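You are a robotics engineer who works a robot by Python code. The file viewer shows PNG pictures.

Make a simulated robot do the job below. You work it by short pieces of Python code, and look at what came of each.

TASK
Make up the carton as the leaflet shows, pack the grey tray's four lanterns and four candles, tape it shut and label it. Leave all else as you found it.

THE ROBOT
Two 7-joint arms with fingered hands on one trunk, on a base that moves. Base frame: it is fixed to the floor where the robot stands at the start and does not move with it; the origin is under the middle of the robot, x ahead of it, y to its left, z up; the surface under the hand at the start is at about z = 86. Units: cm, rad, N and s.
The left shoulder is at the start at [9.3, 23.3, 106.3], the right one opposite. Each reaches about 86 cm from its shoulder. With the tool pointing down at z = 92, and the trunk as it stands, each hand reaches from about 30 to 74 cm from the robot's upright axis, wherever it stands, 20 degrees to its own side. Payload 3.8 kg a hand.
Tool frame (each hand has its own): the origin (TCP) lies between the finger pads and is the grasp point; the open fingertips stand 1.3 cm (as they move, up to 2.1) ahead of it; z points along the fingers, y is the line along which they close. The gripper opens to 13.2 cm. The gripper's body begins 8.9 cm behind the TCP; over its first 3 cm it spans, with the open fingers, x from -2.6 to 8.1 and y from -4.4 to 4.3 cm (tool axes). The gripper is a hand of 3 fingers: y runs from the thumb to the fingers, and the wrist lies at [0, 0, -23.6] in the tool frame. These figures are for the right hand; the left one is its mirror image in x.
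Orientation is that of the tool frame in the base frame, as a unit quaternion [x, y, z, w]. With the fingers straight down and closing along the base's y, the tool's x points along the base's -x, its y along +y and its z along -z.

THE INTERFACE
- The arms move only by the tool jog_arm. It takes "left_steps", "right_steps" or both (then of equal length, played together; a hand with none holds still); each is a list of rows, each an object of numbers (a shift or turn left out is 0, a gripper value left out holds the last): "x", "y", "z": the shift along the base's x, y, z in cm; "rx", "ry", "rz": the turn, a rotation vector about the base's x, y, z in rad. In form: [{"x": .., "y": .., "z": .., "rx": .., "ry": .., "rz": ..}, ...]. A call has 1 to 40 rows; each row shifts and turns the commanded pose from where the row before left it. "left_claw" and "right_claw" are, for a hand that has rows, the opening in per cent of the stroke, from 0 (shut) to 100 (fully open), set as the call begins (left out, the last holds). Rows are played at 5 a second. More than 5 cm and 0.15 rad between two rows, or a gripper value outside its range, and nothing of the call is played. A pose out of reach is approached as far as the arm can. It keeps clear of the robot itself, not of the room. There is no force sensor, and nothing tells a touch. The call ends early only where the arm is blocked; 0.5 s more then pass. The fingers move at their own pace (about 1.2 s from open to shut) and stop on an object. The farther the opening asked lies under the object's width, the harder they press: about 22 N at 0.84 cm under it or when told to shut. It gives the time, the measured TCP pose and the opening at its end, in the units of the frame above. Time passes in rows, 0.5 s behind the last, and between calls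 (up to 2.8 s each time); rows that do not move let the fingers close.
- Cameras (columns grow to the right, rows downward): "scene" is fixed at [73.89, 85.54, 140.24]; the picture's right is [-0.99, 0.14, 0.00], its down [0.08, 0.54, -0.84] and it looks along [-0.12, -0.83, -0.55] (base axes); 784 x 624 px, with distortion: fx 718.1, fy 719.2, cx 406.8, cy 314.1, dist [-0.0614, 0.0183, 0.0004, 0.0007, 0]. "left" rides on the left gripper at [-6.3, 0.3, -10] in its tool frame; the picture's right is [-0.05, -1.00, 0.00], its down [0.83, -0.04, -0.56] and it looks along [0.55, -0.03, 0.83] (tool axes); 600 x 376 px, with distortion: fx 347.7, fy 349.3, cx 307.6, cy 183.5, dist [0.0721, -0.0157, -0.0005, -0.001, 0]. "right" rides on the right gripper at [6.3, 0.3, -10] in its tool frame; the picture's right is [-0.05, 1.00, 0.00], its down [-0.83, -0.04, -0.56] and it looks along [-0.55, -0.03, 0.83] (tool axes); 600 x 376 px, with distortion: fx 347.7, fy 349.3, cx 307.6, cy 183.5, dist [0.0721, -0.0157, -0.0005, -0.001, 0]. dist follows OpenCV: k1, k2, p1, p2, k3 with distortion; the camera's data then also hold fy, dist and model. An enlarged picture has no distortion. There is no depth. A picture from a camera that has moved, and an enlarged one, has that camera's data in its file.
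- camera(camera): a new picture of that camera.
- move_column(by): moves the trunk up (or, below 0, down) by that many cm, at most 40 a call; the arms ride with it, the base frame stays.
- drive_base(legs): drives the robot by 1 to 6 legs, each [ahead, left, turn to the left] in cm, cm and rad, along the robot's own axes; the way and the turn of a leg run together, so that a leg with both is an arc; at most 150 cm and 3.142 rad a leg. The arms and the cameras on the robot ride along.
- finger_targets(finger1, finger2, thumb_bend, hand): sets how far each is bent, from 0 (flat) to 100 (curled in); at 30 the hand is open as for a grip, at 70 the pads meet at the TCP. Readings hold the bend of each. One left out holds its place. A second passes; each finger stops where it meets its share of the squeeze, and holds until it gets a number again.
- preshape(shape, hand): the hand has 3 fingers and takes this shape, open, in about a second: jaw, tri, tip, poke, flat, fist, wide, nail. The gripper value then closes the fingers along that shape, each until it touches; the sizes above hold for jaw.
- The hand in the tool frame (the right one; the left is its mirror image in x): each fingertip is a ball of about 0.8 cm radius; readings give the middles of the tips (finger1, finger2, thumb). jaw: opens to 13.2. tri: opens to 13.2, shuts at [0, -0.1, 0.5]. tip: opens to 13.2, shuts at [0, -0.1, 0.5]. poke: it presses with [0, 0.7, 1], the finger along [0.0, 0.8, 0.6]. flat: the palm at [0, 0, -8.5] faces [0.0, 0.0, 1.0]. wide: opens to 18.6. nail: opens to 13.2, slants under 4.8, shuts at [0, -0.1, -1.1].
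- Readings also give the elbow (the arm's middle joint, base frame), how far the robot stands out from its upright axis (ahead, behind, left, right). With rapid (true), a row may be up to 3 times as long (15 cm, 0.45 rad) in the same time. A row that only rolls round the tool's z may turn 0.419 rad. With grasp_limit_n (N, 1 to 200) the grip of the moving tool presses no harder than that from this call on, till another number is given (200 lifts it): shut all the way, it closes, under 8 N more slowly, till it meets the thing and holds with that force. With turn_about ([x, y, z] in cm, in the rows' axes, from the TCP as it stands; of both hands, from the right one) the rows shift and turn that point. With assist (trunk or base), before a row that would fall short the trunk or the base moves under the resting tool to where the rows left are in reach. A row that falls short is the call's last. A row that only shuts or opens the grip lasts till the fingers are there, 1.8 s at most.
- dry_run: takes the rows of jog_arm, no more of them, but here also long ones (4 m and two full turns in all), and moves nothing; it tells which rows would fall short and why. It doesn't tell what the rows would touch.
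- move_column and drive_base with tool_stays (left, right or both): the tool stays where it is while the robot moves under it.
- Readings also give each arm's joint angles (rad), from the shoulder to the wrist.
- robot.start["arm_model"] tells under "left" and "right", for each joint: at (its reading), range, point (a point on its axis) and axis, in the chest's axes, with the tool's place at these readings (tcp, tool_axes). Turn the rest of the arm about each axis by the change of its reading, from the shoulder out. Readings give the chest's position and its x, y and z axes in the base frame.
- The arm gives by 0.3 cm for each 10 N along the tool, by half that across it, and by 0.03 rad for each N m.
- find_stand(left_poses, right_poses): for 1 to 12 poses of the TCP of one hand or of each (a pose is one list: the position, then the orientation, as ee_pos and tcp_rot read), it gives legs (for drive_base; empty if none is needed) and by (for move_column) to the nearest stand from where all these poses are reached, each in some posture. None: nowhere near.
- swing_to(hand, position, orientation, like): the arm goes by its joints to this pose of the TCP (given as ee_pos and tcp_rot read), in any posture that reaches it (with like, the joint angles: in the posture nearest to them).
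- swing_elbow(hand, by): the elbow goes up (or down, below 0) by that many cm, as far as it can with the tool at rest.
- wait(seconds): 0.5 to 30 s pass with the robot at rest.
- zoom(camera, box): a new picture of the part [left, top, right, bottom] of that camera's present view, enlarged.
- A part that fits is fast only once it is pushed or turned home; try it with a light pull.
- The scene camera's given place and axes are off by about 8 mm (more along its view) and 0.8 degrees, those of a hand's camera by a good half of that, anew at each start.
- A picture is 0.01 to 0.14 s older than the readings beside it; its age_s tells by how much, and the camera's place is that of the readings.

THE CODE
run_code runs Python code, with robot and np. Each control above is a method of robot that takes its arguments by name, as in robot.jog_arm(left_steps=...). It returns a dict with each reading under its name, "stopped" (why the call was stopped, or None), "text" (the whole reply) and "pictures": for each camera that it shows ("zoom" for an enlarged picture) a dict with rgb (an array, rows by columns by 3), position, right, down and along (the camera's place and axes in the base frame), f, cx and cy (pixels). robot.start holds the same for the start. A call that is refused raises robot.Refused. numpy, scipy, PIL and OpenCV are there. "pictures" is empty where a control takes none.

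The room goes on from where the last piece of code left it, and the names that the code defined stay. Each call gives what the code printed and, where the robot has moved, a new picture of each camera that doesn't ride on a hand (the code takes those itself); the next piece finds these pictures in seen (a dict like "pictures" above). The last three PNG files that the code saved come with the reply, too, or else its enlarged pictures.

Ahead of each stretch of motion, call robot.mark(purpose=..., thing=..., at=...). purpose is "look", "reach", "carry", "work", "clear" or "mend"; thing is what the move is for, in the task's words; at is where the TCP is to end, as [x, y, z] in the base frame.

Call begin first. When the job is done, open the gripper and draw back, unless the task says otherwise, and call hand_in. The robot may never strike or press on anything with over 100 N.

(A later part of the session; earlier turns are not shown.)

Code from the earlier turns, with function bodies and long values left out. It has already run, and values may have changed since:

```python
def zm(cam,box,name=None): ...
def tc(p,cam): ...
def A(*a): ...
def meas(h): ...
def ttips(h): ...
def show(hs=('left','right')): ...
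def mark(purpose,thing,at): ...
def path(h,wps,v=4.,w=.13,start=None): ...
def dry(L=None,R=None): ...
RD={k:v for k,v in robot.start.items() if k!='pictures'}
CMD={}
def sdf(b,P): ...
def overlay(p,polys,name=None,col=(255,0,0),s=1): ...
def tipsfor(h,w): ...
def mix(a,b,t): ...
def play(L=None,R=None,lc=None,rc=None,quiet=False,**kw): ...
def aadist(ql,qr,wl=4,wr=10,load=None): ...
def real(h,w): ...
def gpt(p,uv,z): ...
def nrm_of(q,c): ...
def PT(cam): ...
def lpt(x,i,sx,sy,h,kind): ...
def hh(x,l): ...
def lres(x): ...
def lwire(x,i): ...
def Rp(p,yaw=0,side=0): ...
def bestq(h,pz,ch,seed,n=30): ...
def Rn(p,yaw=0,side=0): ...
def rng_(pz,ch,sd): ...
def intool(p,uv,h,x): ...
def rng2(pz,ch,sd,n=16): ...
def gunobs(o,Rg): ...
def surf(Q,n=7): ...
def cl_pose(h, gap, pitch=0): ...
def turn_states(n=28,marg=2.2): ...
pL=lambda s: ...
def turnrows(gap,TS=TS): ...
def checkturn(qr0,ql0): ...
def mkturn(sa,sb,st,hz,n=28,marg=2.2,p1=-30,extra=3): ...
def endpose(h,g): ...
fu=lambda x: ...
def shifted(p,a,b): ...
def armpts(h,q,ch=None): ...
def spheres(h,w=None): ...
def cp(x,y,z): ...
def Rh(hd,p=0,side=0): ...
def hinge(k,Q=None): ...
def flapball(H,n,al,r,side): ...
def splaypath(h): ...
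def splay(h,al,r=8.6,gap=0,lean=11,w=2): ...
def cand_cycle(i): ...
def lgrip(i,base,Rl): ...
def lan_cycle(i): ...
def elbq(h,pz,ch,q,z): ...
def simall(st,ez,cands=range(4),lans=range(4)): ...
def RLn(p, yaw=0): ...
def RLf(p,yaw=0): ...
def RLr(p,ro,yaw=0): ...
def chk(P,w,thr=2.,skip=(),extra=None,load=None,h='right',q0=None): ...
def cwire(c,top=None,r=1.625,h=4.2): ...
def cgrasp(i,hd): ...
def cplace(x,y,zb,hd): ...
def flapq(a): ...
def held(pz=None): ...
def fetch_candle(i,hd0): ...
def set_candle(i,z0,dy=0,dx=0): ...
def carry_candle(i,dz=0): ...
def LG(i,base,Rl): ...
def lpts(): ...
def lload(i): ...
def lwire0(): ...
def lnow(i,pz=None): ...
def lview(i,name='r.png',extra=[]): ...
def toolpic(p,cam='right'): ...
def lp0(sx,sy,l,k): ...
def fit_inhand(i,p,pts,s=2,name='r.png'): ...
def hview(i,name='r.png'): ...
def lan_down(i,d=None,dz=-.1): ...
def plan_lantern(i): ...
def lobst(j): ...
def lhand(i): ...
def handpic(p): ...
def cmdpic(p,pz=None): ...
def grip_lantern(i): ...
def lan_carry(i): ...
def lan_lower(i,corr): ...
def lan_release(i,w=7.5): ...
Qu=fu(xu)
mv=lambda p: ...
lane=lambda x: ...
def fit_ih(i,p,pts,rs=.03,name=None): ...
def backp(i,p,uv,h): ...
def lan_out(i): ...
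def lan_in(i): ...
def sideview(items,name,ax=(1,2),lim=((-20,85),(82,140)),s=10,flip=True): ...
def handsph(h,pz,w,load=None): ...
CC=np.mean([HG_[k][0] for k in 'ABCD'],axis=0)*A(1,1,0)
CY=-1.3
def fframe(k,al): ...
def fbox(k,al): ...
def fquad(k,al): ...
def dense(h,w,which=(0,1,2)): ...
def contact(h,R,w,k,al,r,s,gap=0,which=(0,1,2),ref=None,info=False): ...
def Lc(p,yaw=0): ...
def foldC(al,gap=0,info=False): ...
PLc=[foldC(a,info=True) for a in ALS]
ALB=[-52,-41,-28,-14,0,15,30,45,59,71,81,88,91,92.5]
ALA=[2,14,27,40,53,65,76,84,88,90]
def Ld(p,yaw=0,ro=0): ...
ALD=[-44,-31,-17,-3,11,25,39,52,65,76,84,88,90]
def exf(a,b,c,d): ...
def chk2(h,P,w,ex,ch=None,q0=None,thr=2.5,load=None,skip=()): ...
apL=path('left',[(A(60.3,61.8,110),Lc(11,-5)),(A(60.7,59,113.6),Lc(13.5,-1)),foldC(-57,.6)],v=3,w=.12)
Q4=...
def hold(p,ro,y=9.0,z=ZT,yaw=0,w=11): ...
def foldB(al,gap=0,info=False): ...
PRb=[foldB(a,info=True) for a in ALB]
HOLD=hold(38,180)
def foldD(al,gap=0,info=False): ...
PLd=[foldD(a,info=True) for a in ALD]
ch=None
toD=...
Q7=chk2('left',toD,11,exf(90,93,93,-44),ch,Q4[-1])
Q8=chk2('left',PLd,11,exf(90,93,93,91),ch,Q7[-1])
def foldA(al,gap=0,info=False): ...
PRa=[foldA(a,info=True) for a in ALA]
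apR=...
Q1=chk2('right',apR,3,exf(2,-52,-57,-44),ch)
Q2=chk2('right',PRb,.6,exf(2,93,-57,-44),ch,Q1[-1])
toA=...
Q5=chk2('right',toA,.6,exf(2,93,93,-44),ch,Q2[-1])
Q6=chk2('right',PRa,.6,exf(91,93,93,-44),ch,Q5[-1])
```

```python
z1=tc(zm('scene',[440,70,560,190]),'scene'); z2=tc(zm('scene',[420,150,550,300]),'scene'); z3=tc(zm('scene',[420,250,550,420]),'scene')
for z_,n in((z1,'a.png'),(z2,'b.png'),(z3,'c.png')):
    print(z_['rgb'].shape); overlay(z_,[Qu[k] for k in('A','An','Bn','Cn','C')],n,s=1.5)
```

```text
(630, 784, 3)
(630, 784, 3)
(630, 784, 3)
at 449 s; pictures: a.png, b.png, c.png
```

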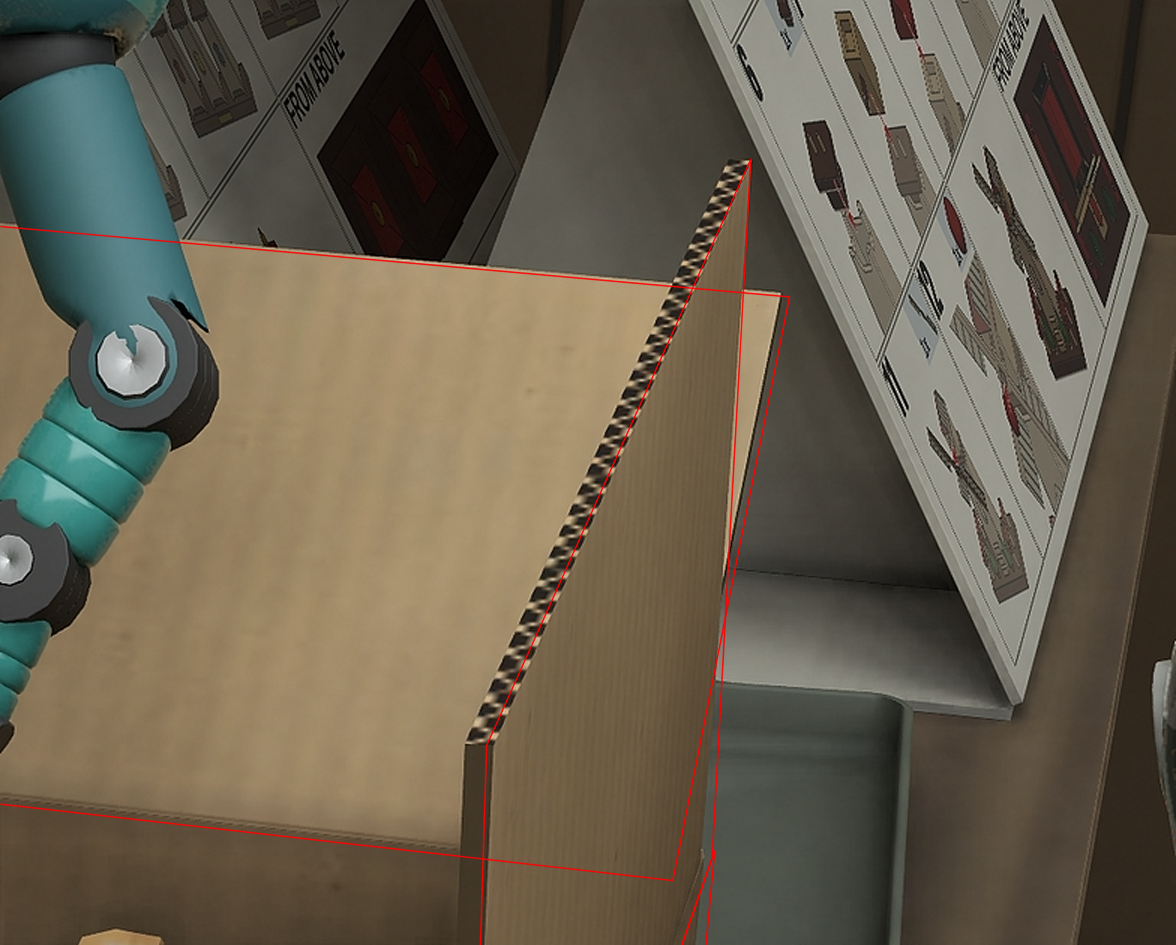

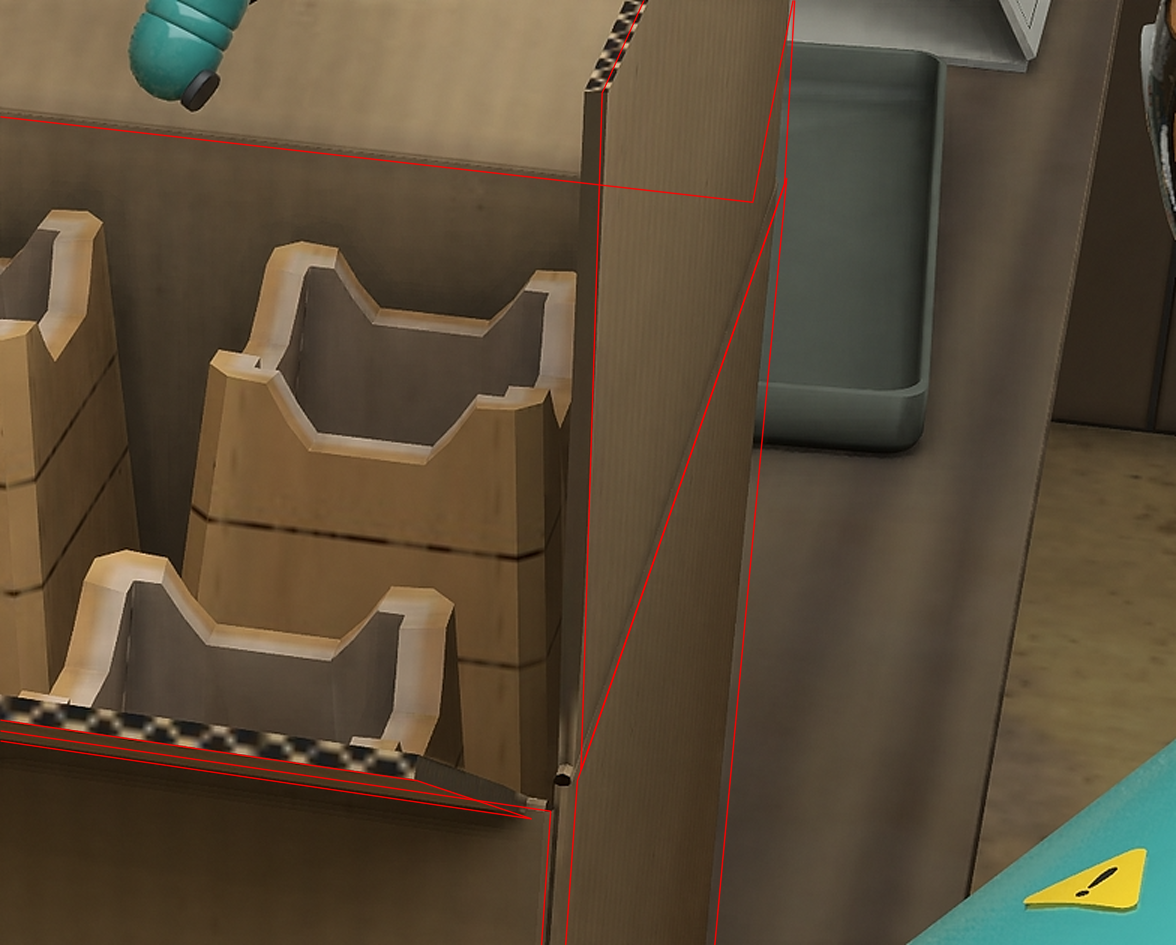

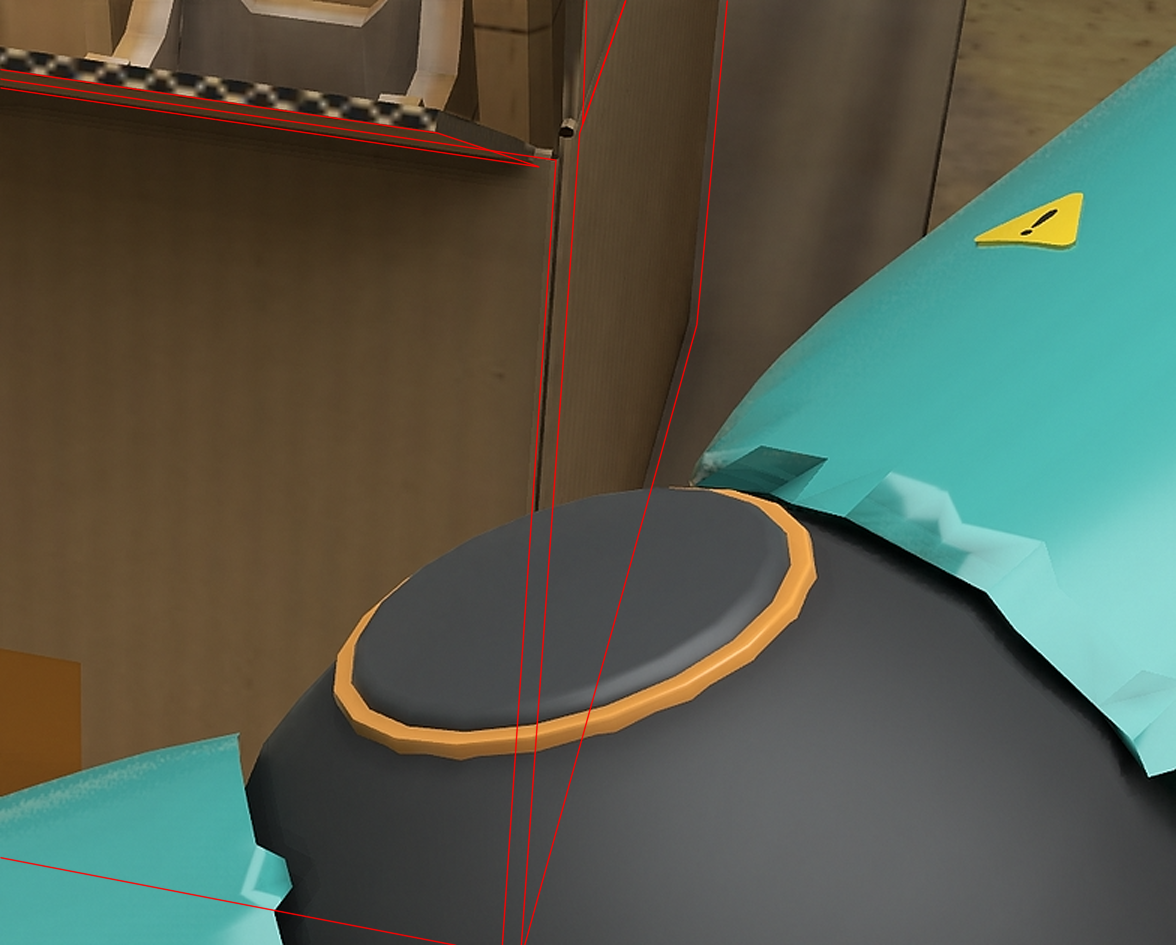

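```python
def foldB(al,gap=0,info=False): return contact('right',Rh(np.interp(al,[-52,0,70],[66,74,87]),np.interp(al,[-52,0,90],[60,47,24])),.6,'B',al,np.interp(al,[-52,20,90],[9.,8.6,7.]),np.interp(al,[-52,45,90],[-2.6,-2.6,-2.9]),gap,info=info)
PRb=[foldB(a) for a in ALB]
apR=path('right',[(A(55.2,21,116.3),Rh(80,28)),(A(51.1,12.2,115.4),Rh(69,47)),(A(50,10.8,110.4),Rh(66,59)),foldB(-52,.6)],v=3.8,w=.14)
apL=path('left',[(A(60.2,62.2,109),Lc(11,-6)),(A(60.7,60,113.2),Lc(13.2,-1.5)),foldC(-57,.6)],v=2.1,w=.1)
Q1=chk2('right',apR,3,exf(1,-52,-57,-44)); Q2=chk2('right',PRb,.6,exf(1,93,-57,-44),None,Q1[-1])
Q3=chk2('left',apL,11,exf(1,-52,-57,-44)); Q4=chk2('left',PLc,11,exf(1,93,93,-44),None,Q3[-1])
print('arms',min(aadist(a,b,11,.6) for a,b in zip(Q4,Q2)))
print([round(float((sdf(fbox('C',-57),handsph('left',p,w_)[0])-handsph('left',p,w_)[1]).min()),1) for p,w_ in zip(apL,np.clip(2+np.arange(len(apL))*1.6,2,11))])
mark('reach','short top flaps',foldB(-52,.6)[0])
ok=play(L=apL,R=apR,lc=11/18.6*100,rc=.6/13.2*100)
for h in('left','right'): print(h,meas(h)[1].inv().apply(ttips(h)-meas(h)[0]).round(2).tolist())
pl=PT('left'); overlay(pl,[fquad('C',-57)],'l.png',s=2); pr=PT('right'); overlay(cmdpic(pr),[fquad('B',-52)],'r.png',s=2)
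```

```text
r 10 e0.01 dq 0.23 q2 0.92..1.70 q4 1.83..2.35 |q5| 2.54 |q6| 1.07 |q7| 1.14 elb [ 23. -25. 129.] {'Bn': (0.8, 9, 39)}
r 14 e0.00 dq 0.11 q2 0.77..1.57 q4 1.93..2.35 |q5| 2.40 |q6| 0.81 |q7| 1.24 elb [ 40.  -6. 138.] {'An': (1.6, 6, 40), 'Bn': (0.1, 13, 28)}
l 10 e0.00 dq 0.07 q2 1.54..1.84 q4 1.18..1.65 |q5| 0.08 |q6| 1.76 |q7| 2.04 elb [ 32.  82. 126.] {'Cn': (0.6, 9, 28)}
l 14 e0.00 dq 0.22 q2 1.04..1.86 q4 1.65..1.91 |q5| 1.33 |q6| 1.65 |q7| 1.73 elb [ 52.  64. 127.] {'Bn': (-0.0, 13, 36), 'Cn': (0.1, 13, 20)}
arms 1.9
[6.4, 4.6, 3.5, 3.8, 4.4, 5.8, 4.9, 3.4, 2.0, 0.6]
t 451.0 stopped None stand [15.99 28.78 -0.18]
left [ 60.63  54.48 114.86] err [-0.12 -0.03  0.18] rerr [-0.06  0.01 -0.18] w 10.91 q [ 0.7   1.82 -0.78  1.64  0.05  1.3  -1.74] elb [ 32.18  82.   126.31]
right [ 50.95  14.31 108.9 ] err [ 0.06 -0.04 -0.02] rerr [-0.11  0.27 -0.16] w 0.54 q [ 1.69  1.56 -1.61  2.33  2.42 -0.34  0.76] elb [ 22.41 -25.25 128.96]
left [[-1.2, 6.3, 0.47], [1.2, 6.31, 0.44], [0.02, -6.43, 0.47]]
right [[1.18, 1.07, 0.54], [-1.19, 1.07, 0.51], [-0.06, -1.17, 0.4]]
at 451 s; pictures: scene, l.png, r.png
```

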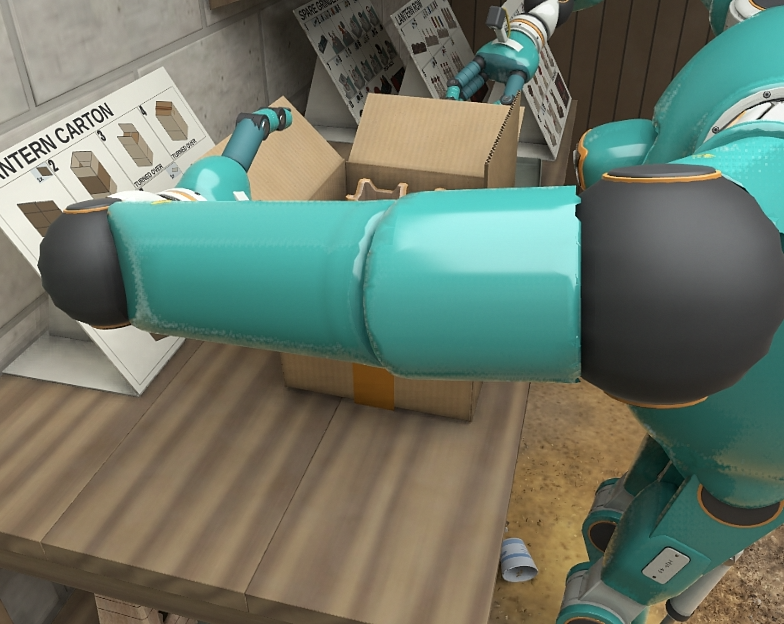

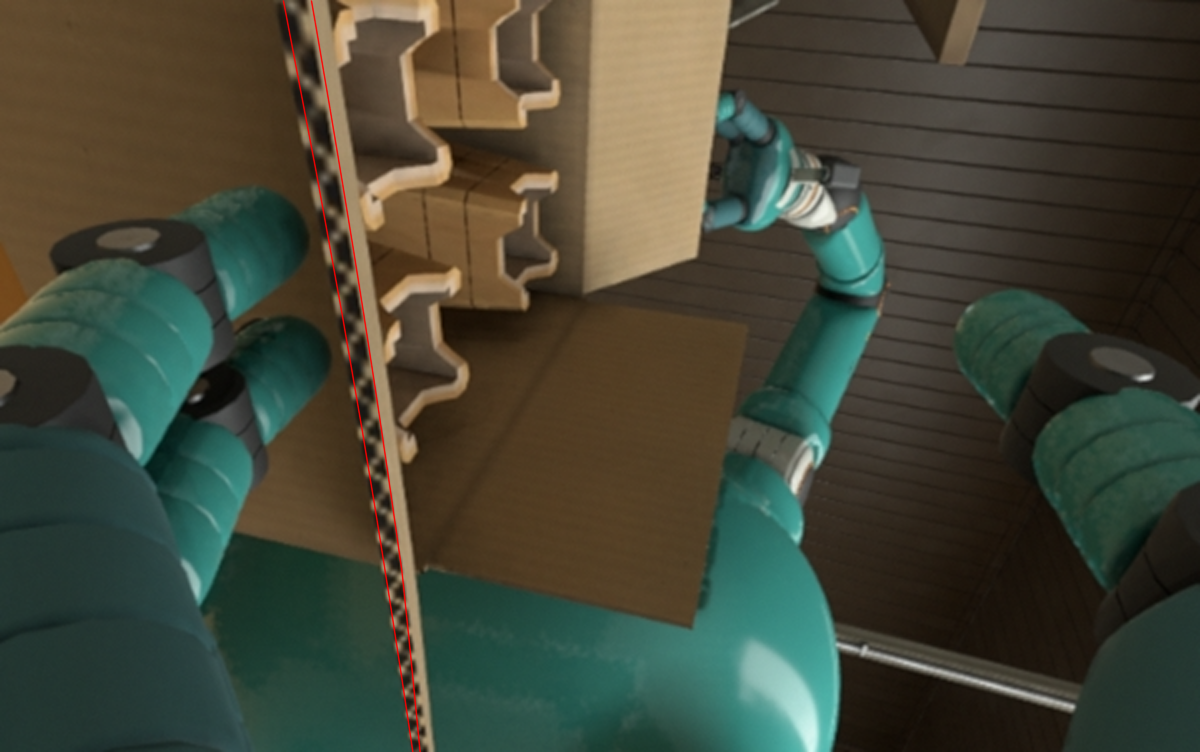

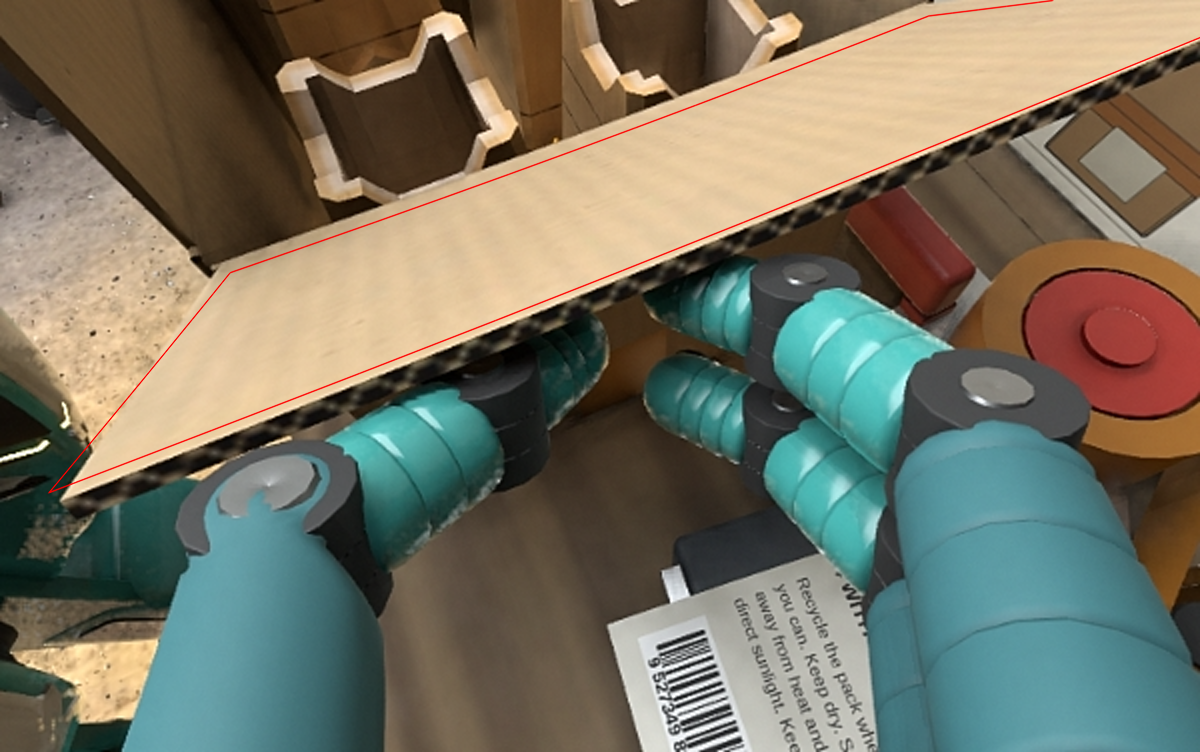

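```python
mark('work','short top flaps',PRb[-1][0])
ok=play(L=PLc[:6],R=PRb[:6])
pl=PT('left'); overlay(pl,[fquad('C',10),fquad('B',15),fquad('A',1)],'l.png',s=2); pr=PT('right'); overlay(cmdpic(pr),[fquad('B',15),fquad('C',10),fquad('A',1),fquad('D',-44)],'r.png',s=2)
```

```text
t 452.7 stopped None stand [15.99 28.78 -0.18]
left [ 60.31  43.02 118.44] err [-0.09 -0.12 -0.03] rerr [ 0.19 -0.16  0.  ] w 11.14 q [ 1.23  1.63 -0.69  1.87 -0.7   1.24 -0.81] elb [ 38.7   78.91 125.6 ]
right [ 51.32  23.88 114.54] err [0.03 0.03 0.34] rerr [-0.35  0.11  0.07] w 0.63 q [ 2.18  1.19 -1.68  2.14  2.33 -0.64  1.16] elb [ 31.83 -16.73 136.77]
at 453 s; pictures: scene, l.png, r.png
```

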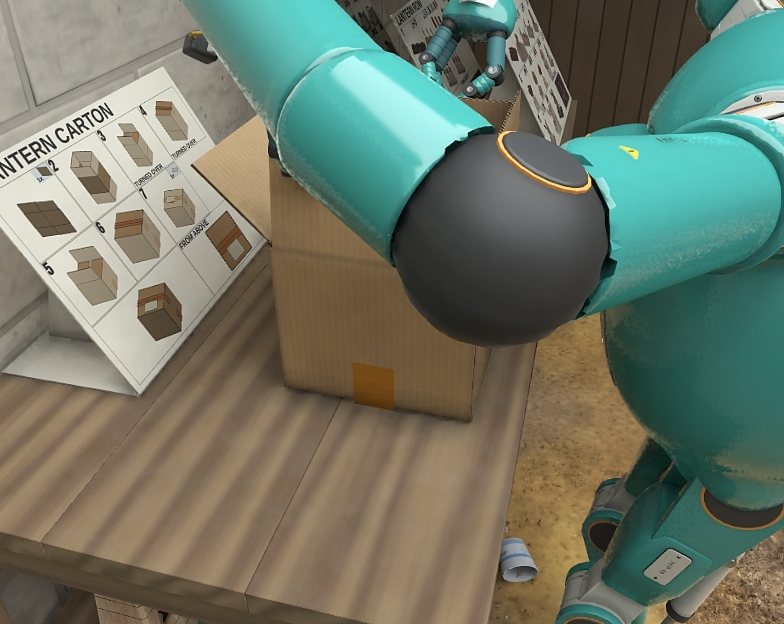

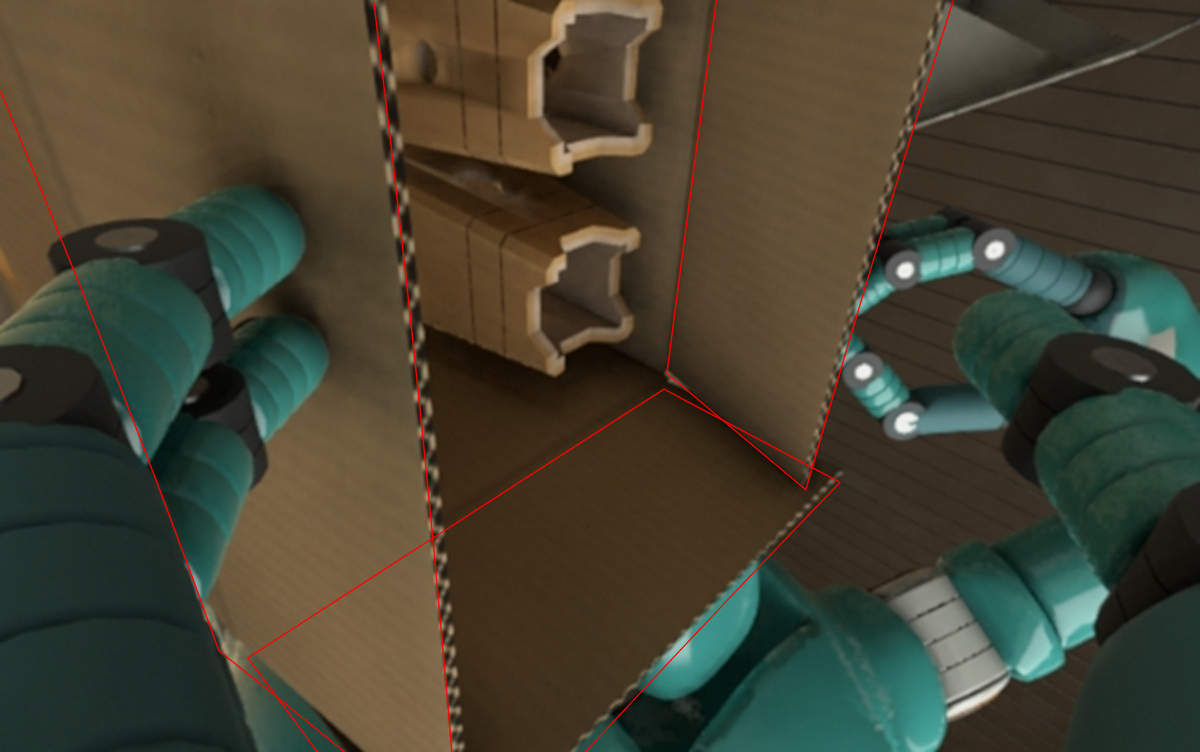

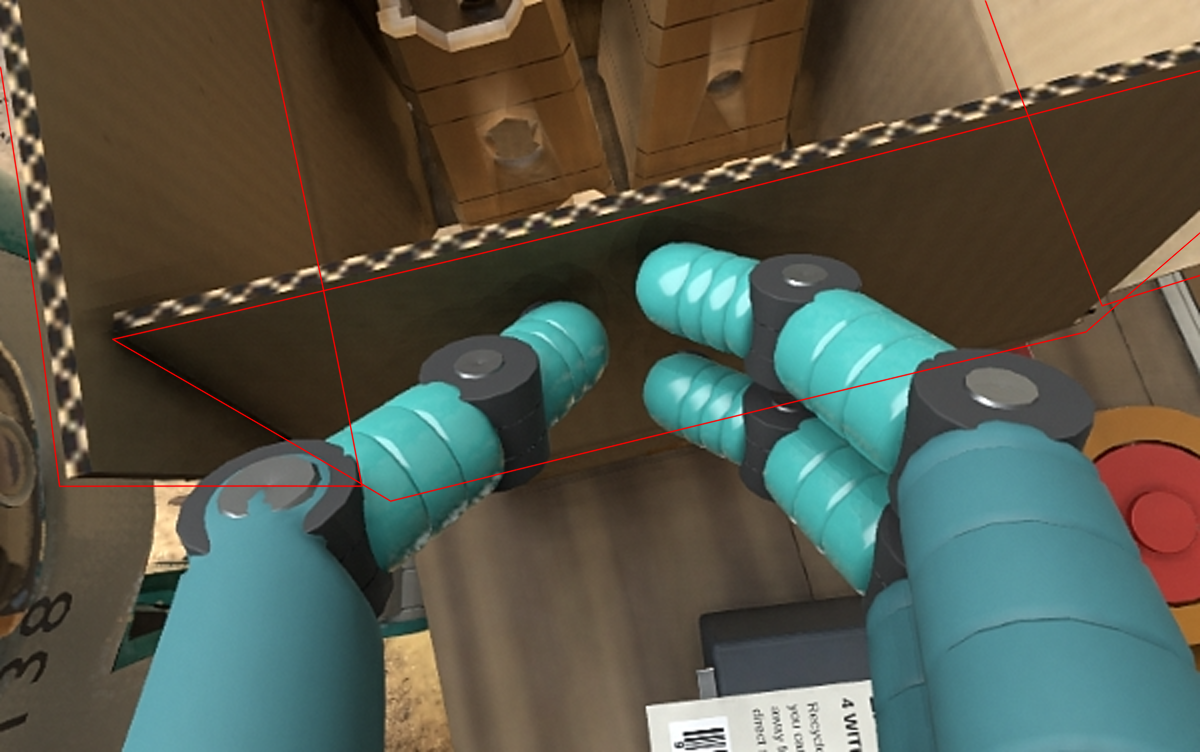

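```python
ok=play(L=PLc[6:],R=PRb[6:])
for h in('left','right'): print(h,(ttips(h)-CC).round(2).tolist())
pl=PT('left'); overlay(pl,[fquad('C',92.5),fquad('B',92.5),fquad('A',1)],'l.png',s=2); pr=PT('right'); overlay(cmdpic(pr),[fquad('B',92.5),fquad('C',92.5),fquad('A',1),fquad('D',-44)],'r.png',s=2)
```

```text
t 454.7 stopped None stand [15.99 28.78 -0.18]
left [ 60.06  35.24 106.41] err [-0.11 -0.01  0.14] rerr [ 0.67 -0.01 -0.37] w 10.92 q [ 1.68  1.02 -1.16  1.85 -1.35  1.69 -0.2 ] elb [ 52.45  63.38 126.15]
right [ 51.24  30.12 107.08] err [-0.01 -0.02  0.3 ] rerr [-0.15 -0.06 -0.28] w 0.62 q [ 2.22  0.76 -1.74  1.92  2.24 -0.79  1.21] elb [ 38.95  -5.09 138.48]
left [[7.01, 6.09, 106.0], [4.62, 6.1, 106.0], [5.42, -6.6, 105.87]]
right [[-1.96, -4.01, 107.03], [-2.17, -6.25, 106.13], [-4.35, -5.13, 106.69]]
at 455 s; pictures: scene, l.png, r.png
```

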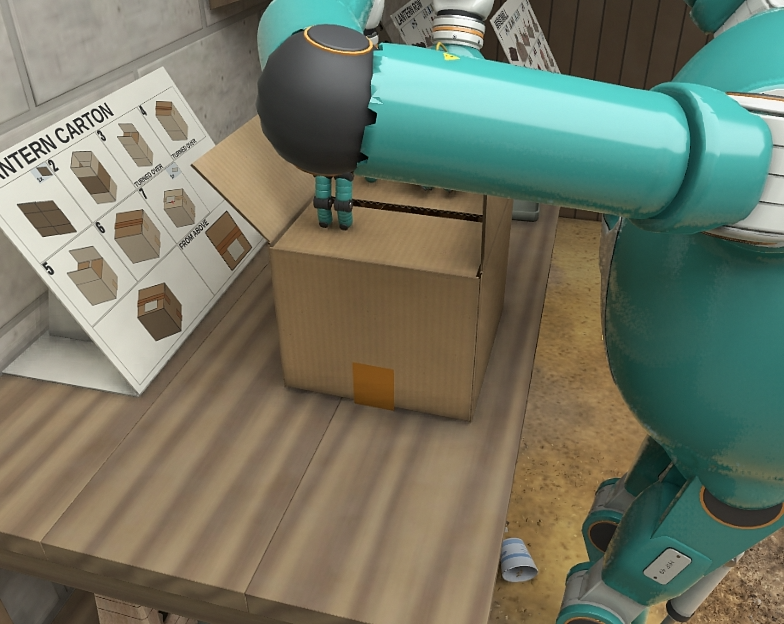

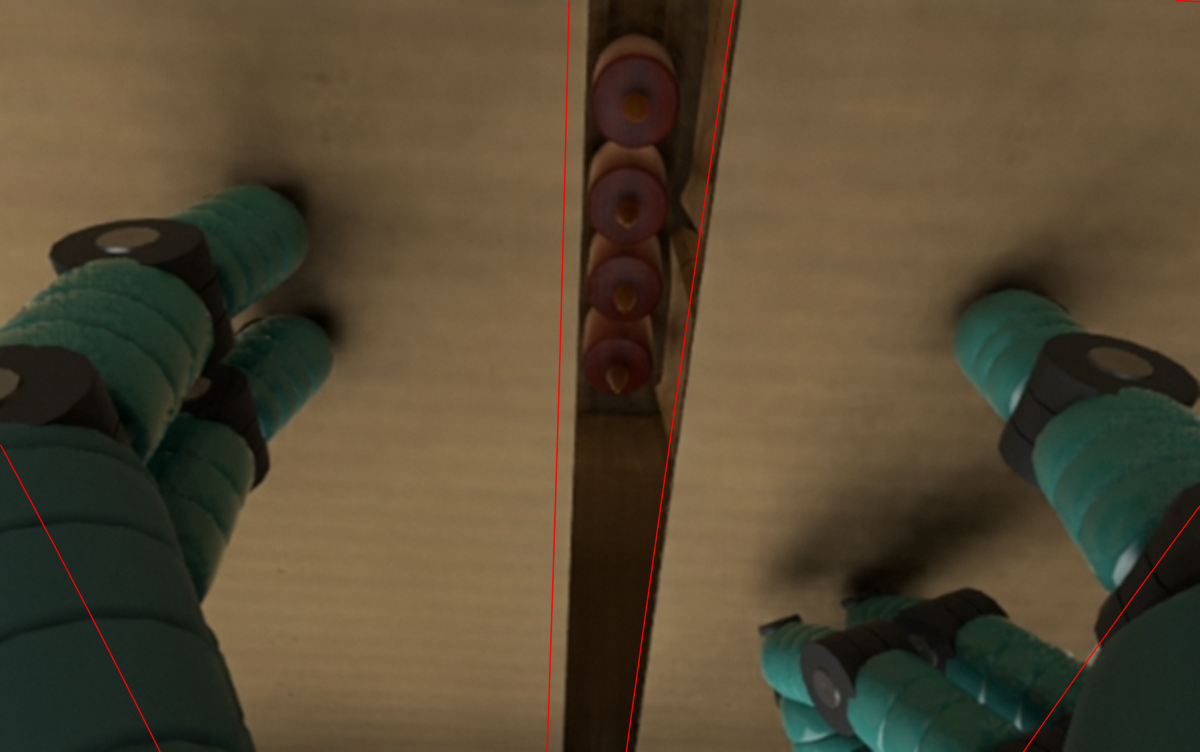

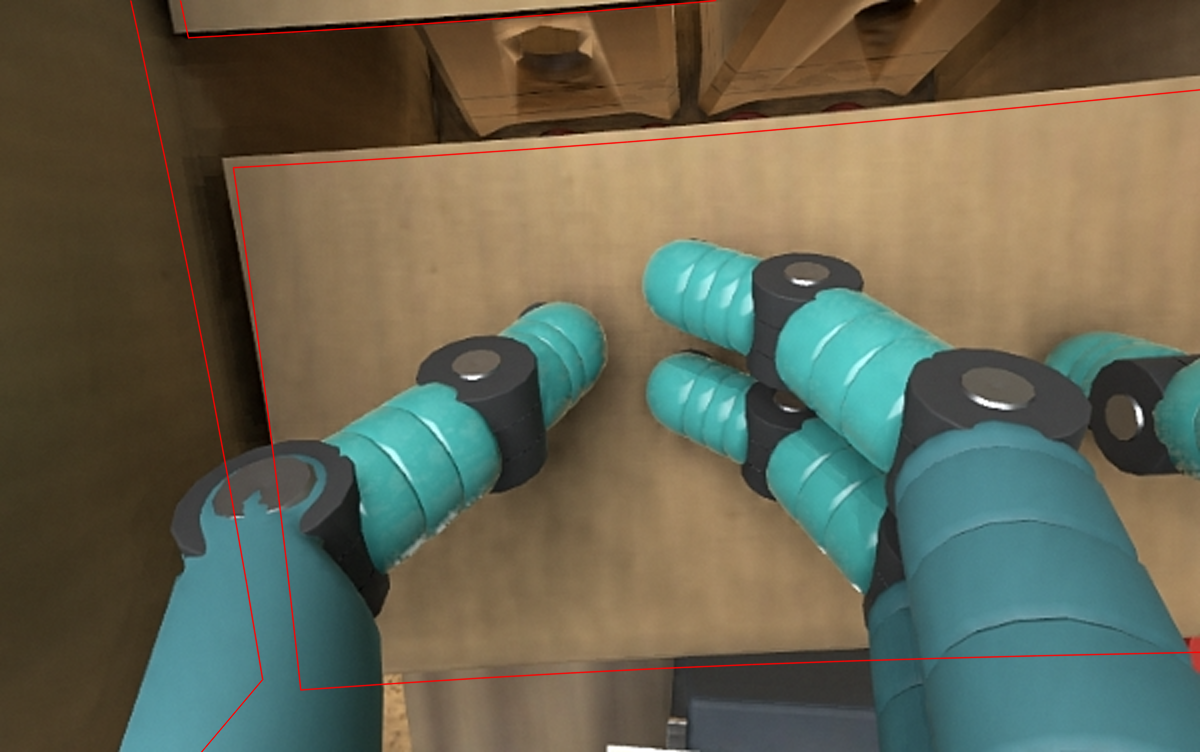

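```python
toA=path('right',[(PRb[-1][0]+A(-.5,-1.5,5),mix(PRb[-1][1],PRa[0][1],.1)),(A(48,27.3,118.3),mix(PRb[-1][1],PRa[0][1],.5)),(A(42,28.3,119.5),mix(PRb[-1][1],PRa[0][1],.85)),(PRa[0][0]+A(-1.6,-.3,1.7),PRa[0][1]),foldA(1,.5)],v=3.6,w=.14)
Q5=chk2('right',toA,.6,exf(1,92,92,-44)); Q6=chk2('right',PRa,.6,exf(91,93,93,-44),None,Q5[-1]); ql=np.array(RD['left_joint angles']); print('arms',min(aadist(ql,b,11,.6) for b in np.r_[Q5,Q6]))
print([round(float((sdf(fbox('A',1),handsph('right',p,.6)[0])-handsph('right',p,.6)[1]).min()),1) for p in toA])
dry(R=toA+PRa)
mark('reach','near long flap',toA[-1][0])
lp=CMD['left']
ok=play(L=[(lp[0]-A(0,0,.06*min(i+1,3)),lp[1]) for i in range(len(toA))],R=toA)
pl=PT('left'); overlay(pl,[fquad('C',92.5),fquad('B',92.5),fquad('A',1)],'l.png',s=2); pr=PT('right'); overlay(cmdpic(pr),[fquad('B',92.5),fquad('C',92.5),fquad('A',1),fquad('D',-44)],'r.png',s=2)
```

```text
r 11 e0.00 dq 0.14 q2 0.80..0.95 q4 1.92..2.24 |q5| 2.53 |q6| 0.99 |q7| 2.30 elb [ 29.  -4. 149.] {'An': (0.5, 10, 23), 'Bn': (2.4, 0, 28)}
r 10 e0.00 dq 0.14 q2 0.82..0.87 q4 2.04..2.22 |q5| 2.46 |q6| 0.80 |q7| 2.29 elb [ 38.  -6. 140.] {'An': (0.1, 9, 28), 'Bn': (0.7, 9, 28)}
arms 2.9
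[1.5, 1.2, 1.5, 2.1, 2.9, 1.7, 0.8, 1.4, 1.0, 1.9, 0.5]
every row is in reach
right fingertips at the last pose, as now bent (base frame): [[59.0, 9.0, 107.6], [57.6, 7.3, 106.7], [56.5, 9.6, 107.3]]
t 457.5 stopped None stand [15.98 28.77 -0.18]
left [ 60.01  35.18 106.63] err [-0.16 -0.08  0.54] rerr [ 0.01 -0.25 -0.24] w 11.0 q [ 1.7   1.03 -1.16  1.87 -1.34  1.68 -0.19] elb [ 52.67  63.75 125.87]
right [ 38.65  29.78 114.88] err [-0.13 -0.17  0.15] rerr [0.16 0.09 0.02] w 0.61 q [ 2.58  0.9  -1.65  2.24  2.36 -0.84  2.43] elb [ 31.12  -5.89 146.3 ]
at 458 s; pictures: scene, l.png, r.png
```

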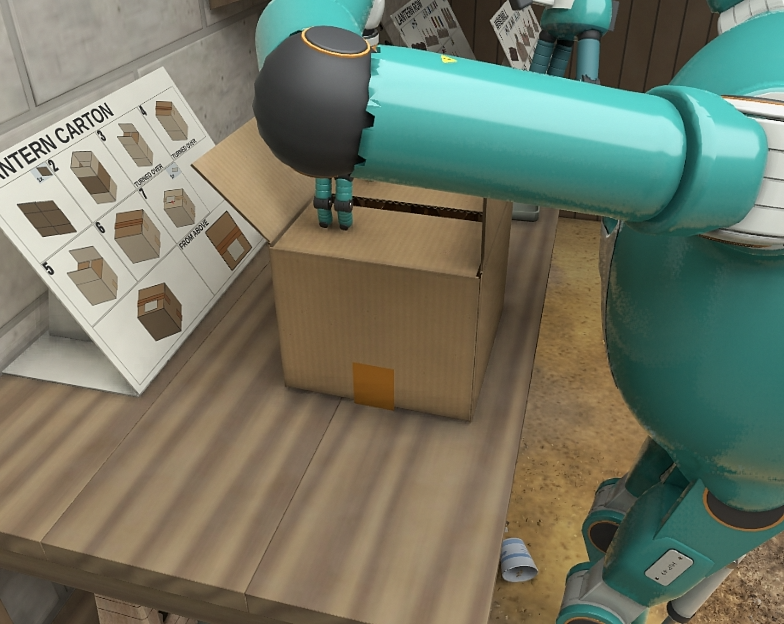

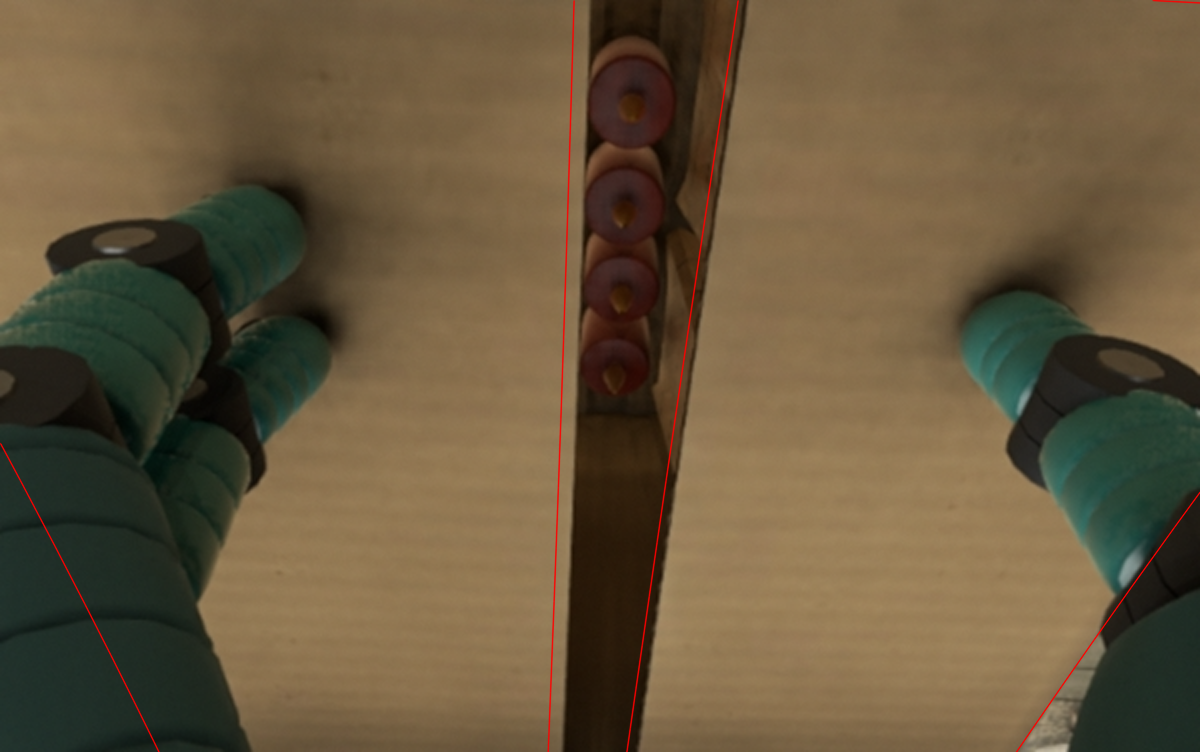

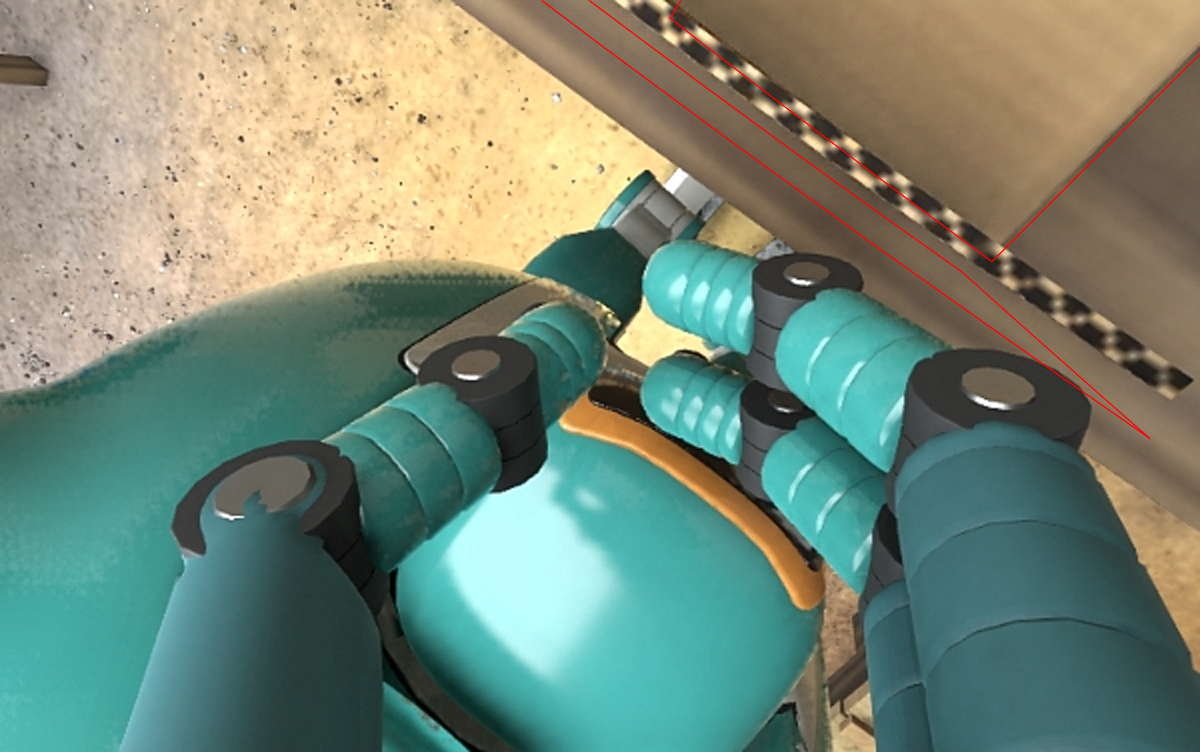

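```python
PRa=[foldA(a,gap=g) for a,g in zip([4,15,27,40,53,65,76,84,88,90],[0,0,0,0,0,0,-.05,-.1,-.2,-.3])]
mark('work','near long flap',PRa[-1][0])
ok=play(R=PRa)
for h in('left','right'): print(h,(ttips(h)-CC).round(2).tolist())
pl=PT('left'); overlay(pl,[fquad('C',92.5),fquad('B',92.5),fquad('A',90)],'l.png',s=2); pr=PT('right'); overlay(cmdpic(pr),[fquad('B',92.5),fquad('C',92.5),fquad('A',90),fquad('D',-44)],'r.png',s=2)
```

```text
t 460.0 stopped None stand [15.99 28.78 -0.18]
right [ 49.84  29.68 107.39] err [-0.06  0.09  0.22] rerr [ 0.27  0.1  -0.03] w 0.64 q [ 2.2   0.83 -1.67  2.09  1.97 -0.76  1.73] elb [ 38.99  -7.33 137.71]
left [[6.99, 6.01, 105.88], [4.6, 6.02, 105.87], [5.45, -6.58, 105.93]]
right [[-3.07, -4.8, 107.39], [-3.81, -6.88, 106.43], [-5.66, -5.26, 107.01]]
at 460 s; pictures: scene, l.png, r.png
```

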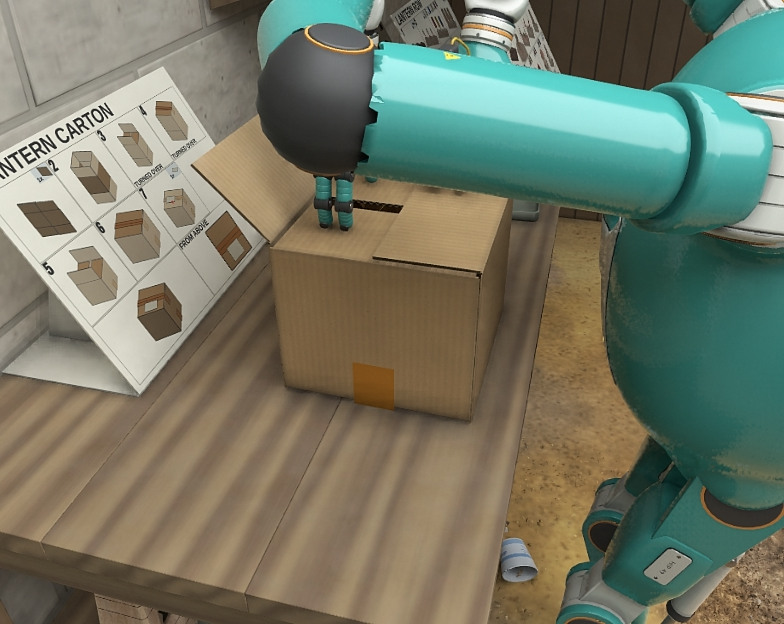

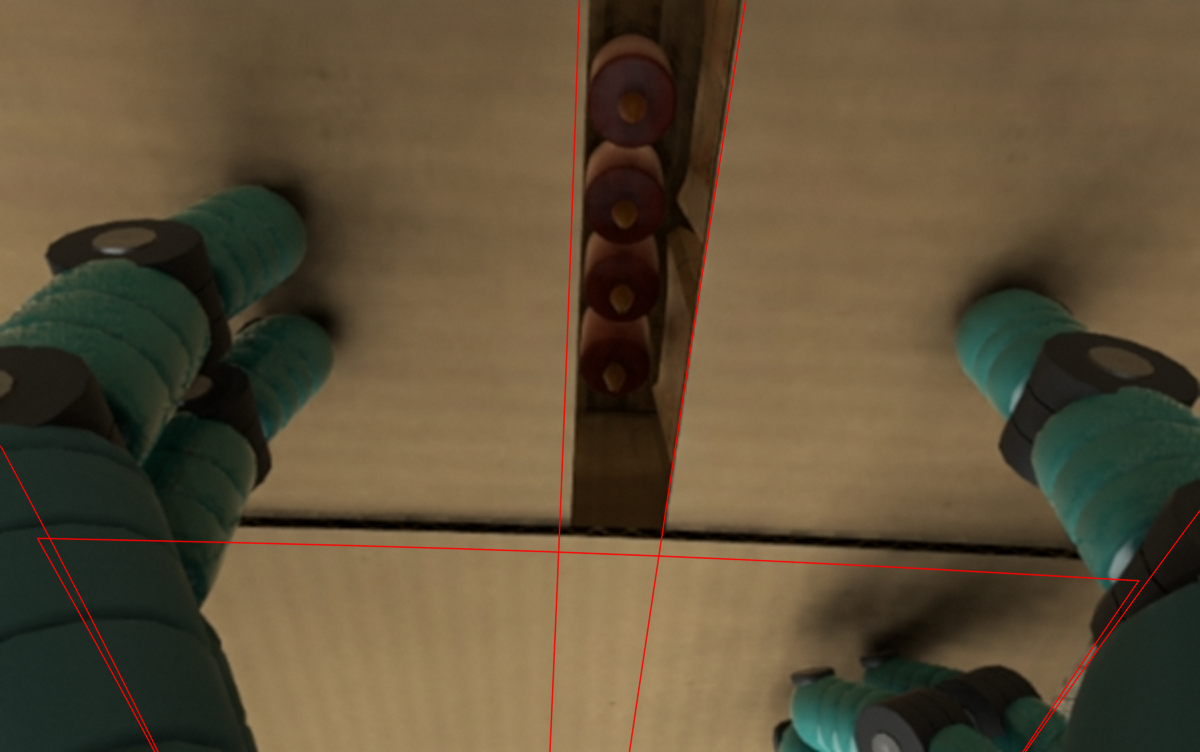

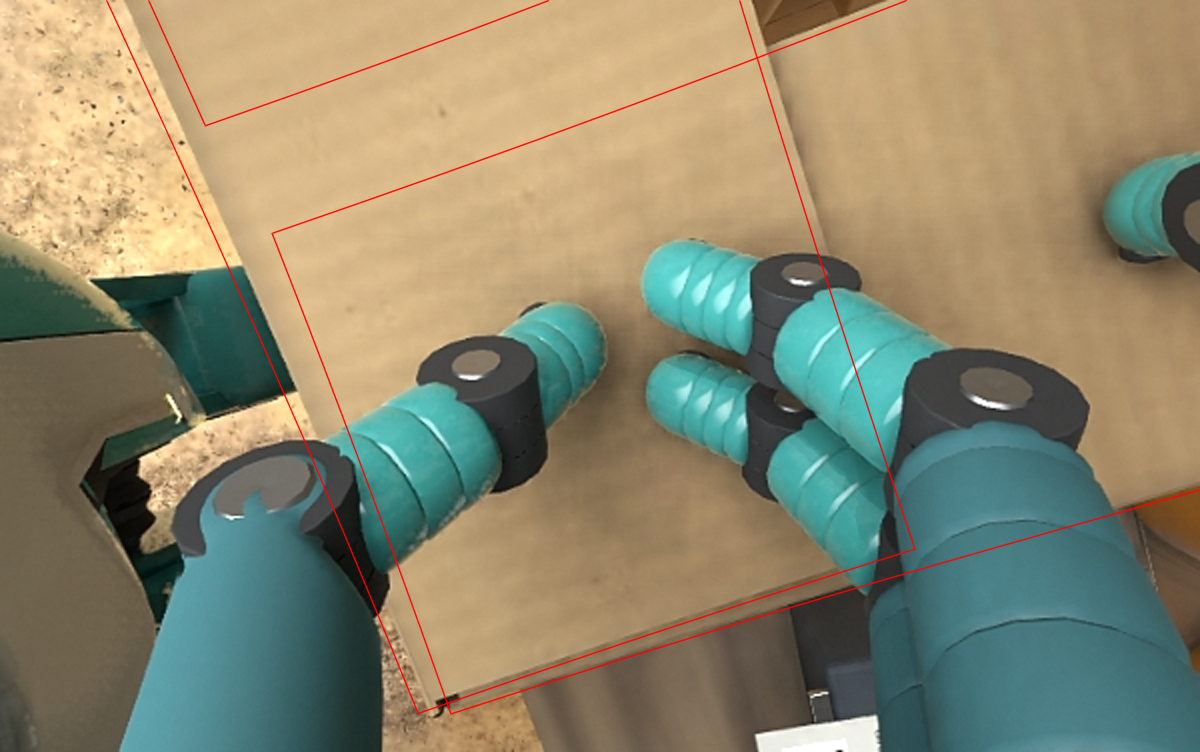

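```python
show()
for h in('left','right'): print(h,CMD[h][0].round(2),(ttips(h)-CC).round(2).tolist())
def foldD(al,gap=0,info=False):
    R=mix(RLr(16,180+14,CY),HOLD[1],np.interp(al,[-44,0,84],[0,.15,1]))
    return contact('left',R,11,'D',al,np.interp(al,[-44,30,90],[8.8,7.8,4.96]),np.interp(al,[-44,90],[9.2,9.]),gap,which=(2,),info=info)
PLd=[foldD(a) for a in ALD]
lp=CMD['left']; R1d=PLd[0][1]
toD=path('left',[(lp[0]+A(0,1.2,3.5),mix(lp[1],R1d,.06)),(A(59.8,43,113.5),mix(lp[1],R1d,.42)),(A(63,50,113.5),mix(lp[1],R1d,.82)),(PLd[0][0]+A(.5,4.6,-.2),R1d),foldD(-44,.5)],v=3.6,w=.145)
Q7=chk2('left',toD,11,exf(90,90,90,-44)); Q8=chk2('left',PLd,11,exf(90,93,93,91),None,Q7[-1]); qr=np.array(RD['right_joint angles']); print('arms',min(aadist(a,qr,11,.6) for a in np.r_[Q7,Q8]))
print([round(float((sdf(fbox('D',-44),handsph('left',p,11)[0])-handsph('left',p,11)[1]).min()),1) for p in toD])
dry(L=toD+PLd)
zs=tc(zm('scene',[180,90,560,420]),'scene'); overlay(zs,[fquad('A',90),fquad('D',-44),fquad('C',91),Qu['C']],'a.png',s=1.5)
```

```text
t 460.0 stopped None stand [15.99 28.78 -0.18]
left [ 60.05  35.17 106.33] err [-0.12 -0.09  0.24] rerr [ 0.24 -0.21 -0.24] w 10.98 q [ 1.69  1.02 -1.17  1.86 -1.35  1.68 -0.2 ] elb [ 52.14  63.81 126.24]
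right [ 49.84  29.68 107.39] err [-0.06  0.09  0.22] rerr [ 0.27  0.1  -0.03] w 0.64 q [ 2.2   0.83 -1.67  2.09  1.97 -0.76  1.73] elb [ 38.99  -7.33 137.71]
left [ 60.17  35.26 106.09] [[6.99, 6.01, 105.88], [4.6, 6.02, 105.87], [5.45, -6.58, 105.93]]
right [ 49.91  29.59 107.17] [[-3.07, -4.8, 107.39], [-3.81, -6.88, 106.43], [-5.66, -5.26, 107.01]]
l 19 e0.00 dq 0.09 q2 1.06..1.62 q4 1.50..1.83 |q5| 1.29 |q6| 1.70 |q7| 0.22 elb [ 41.  79. 123.] {'Bn': (1.4, 0, 36), 'Cn': (1.1, 0, 20), 'Dn': (0.6, 18, 39)}
l 13 e0.00 dq 0.09 q2 1.56..1.89 q4 1.61..2.13 |q5| 0.48 |q6| 1.07 |q7| 0.37 elb [ 33.  81. 128.] {'C': (2.1, 12, 21), 'An': (-0.0, 12, 20), 'Cn': (0.6, 12, 36), 'Dn': (0.1, 12, 36)}
arms 4.9
[3.9, 4.9, 5.7, 5.9, 6.1, 6.3, 6.5, 6.6, 5.8, 5.0, 4.2, 3.4, 2.7, 2.3, 1.1, 1.0, 1.9, 1.1, 0.6]
every row is in reach
left fingertips at the last pose, as now bent (base frame): [[61.4, 23.7, 106.5], [60.9, 22.3, 108.4], [72.8, 18.1, 106.5]]
at 460 s; pictures: scene, a.png
```

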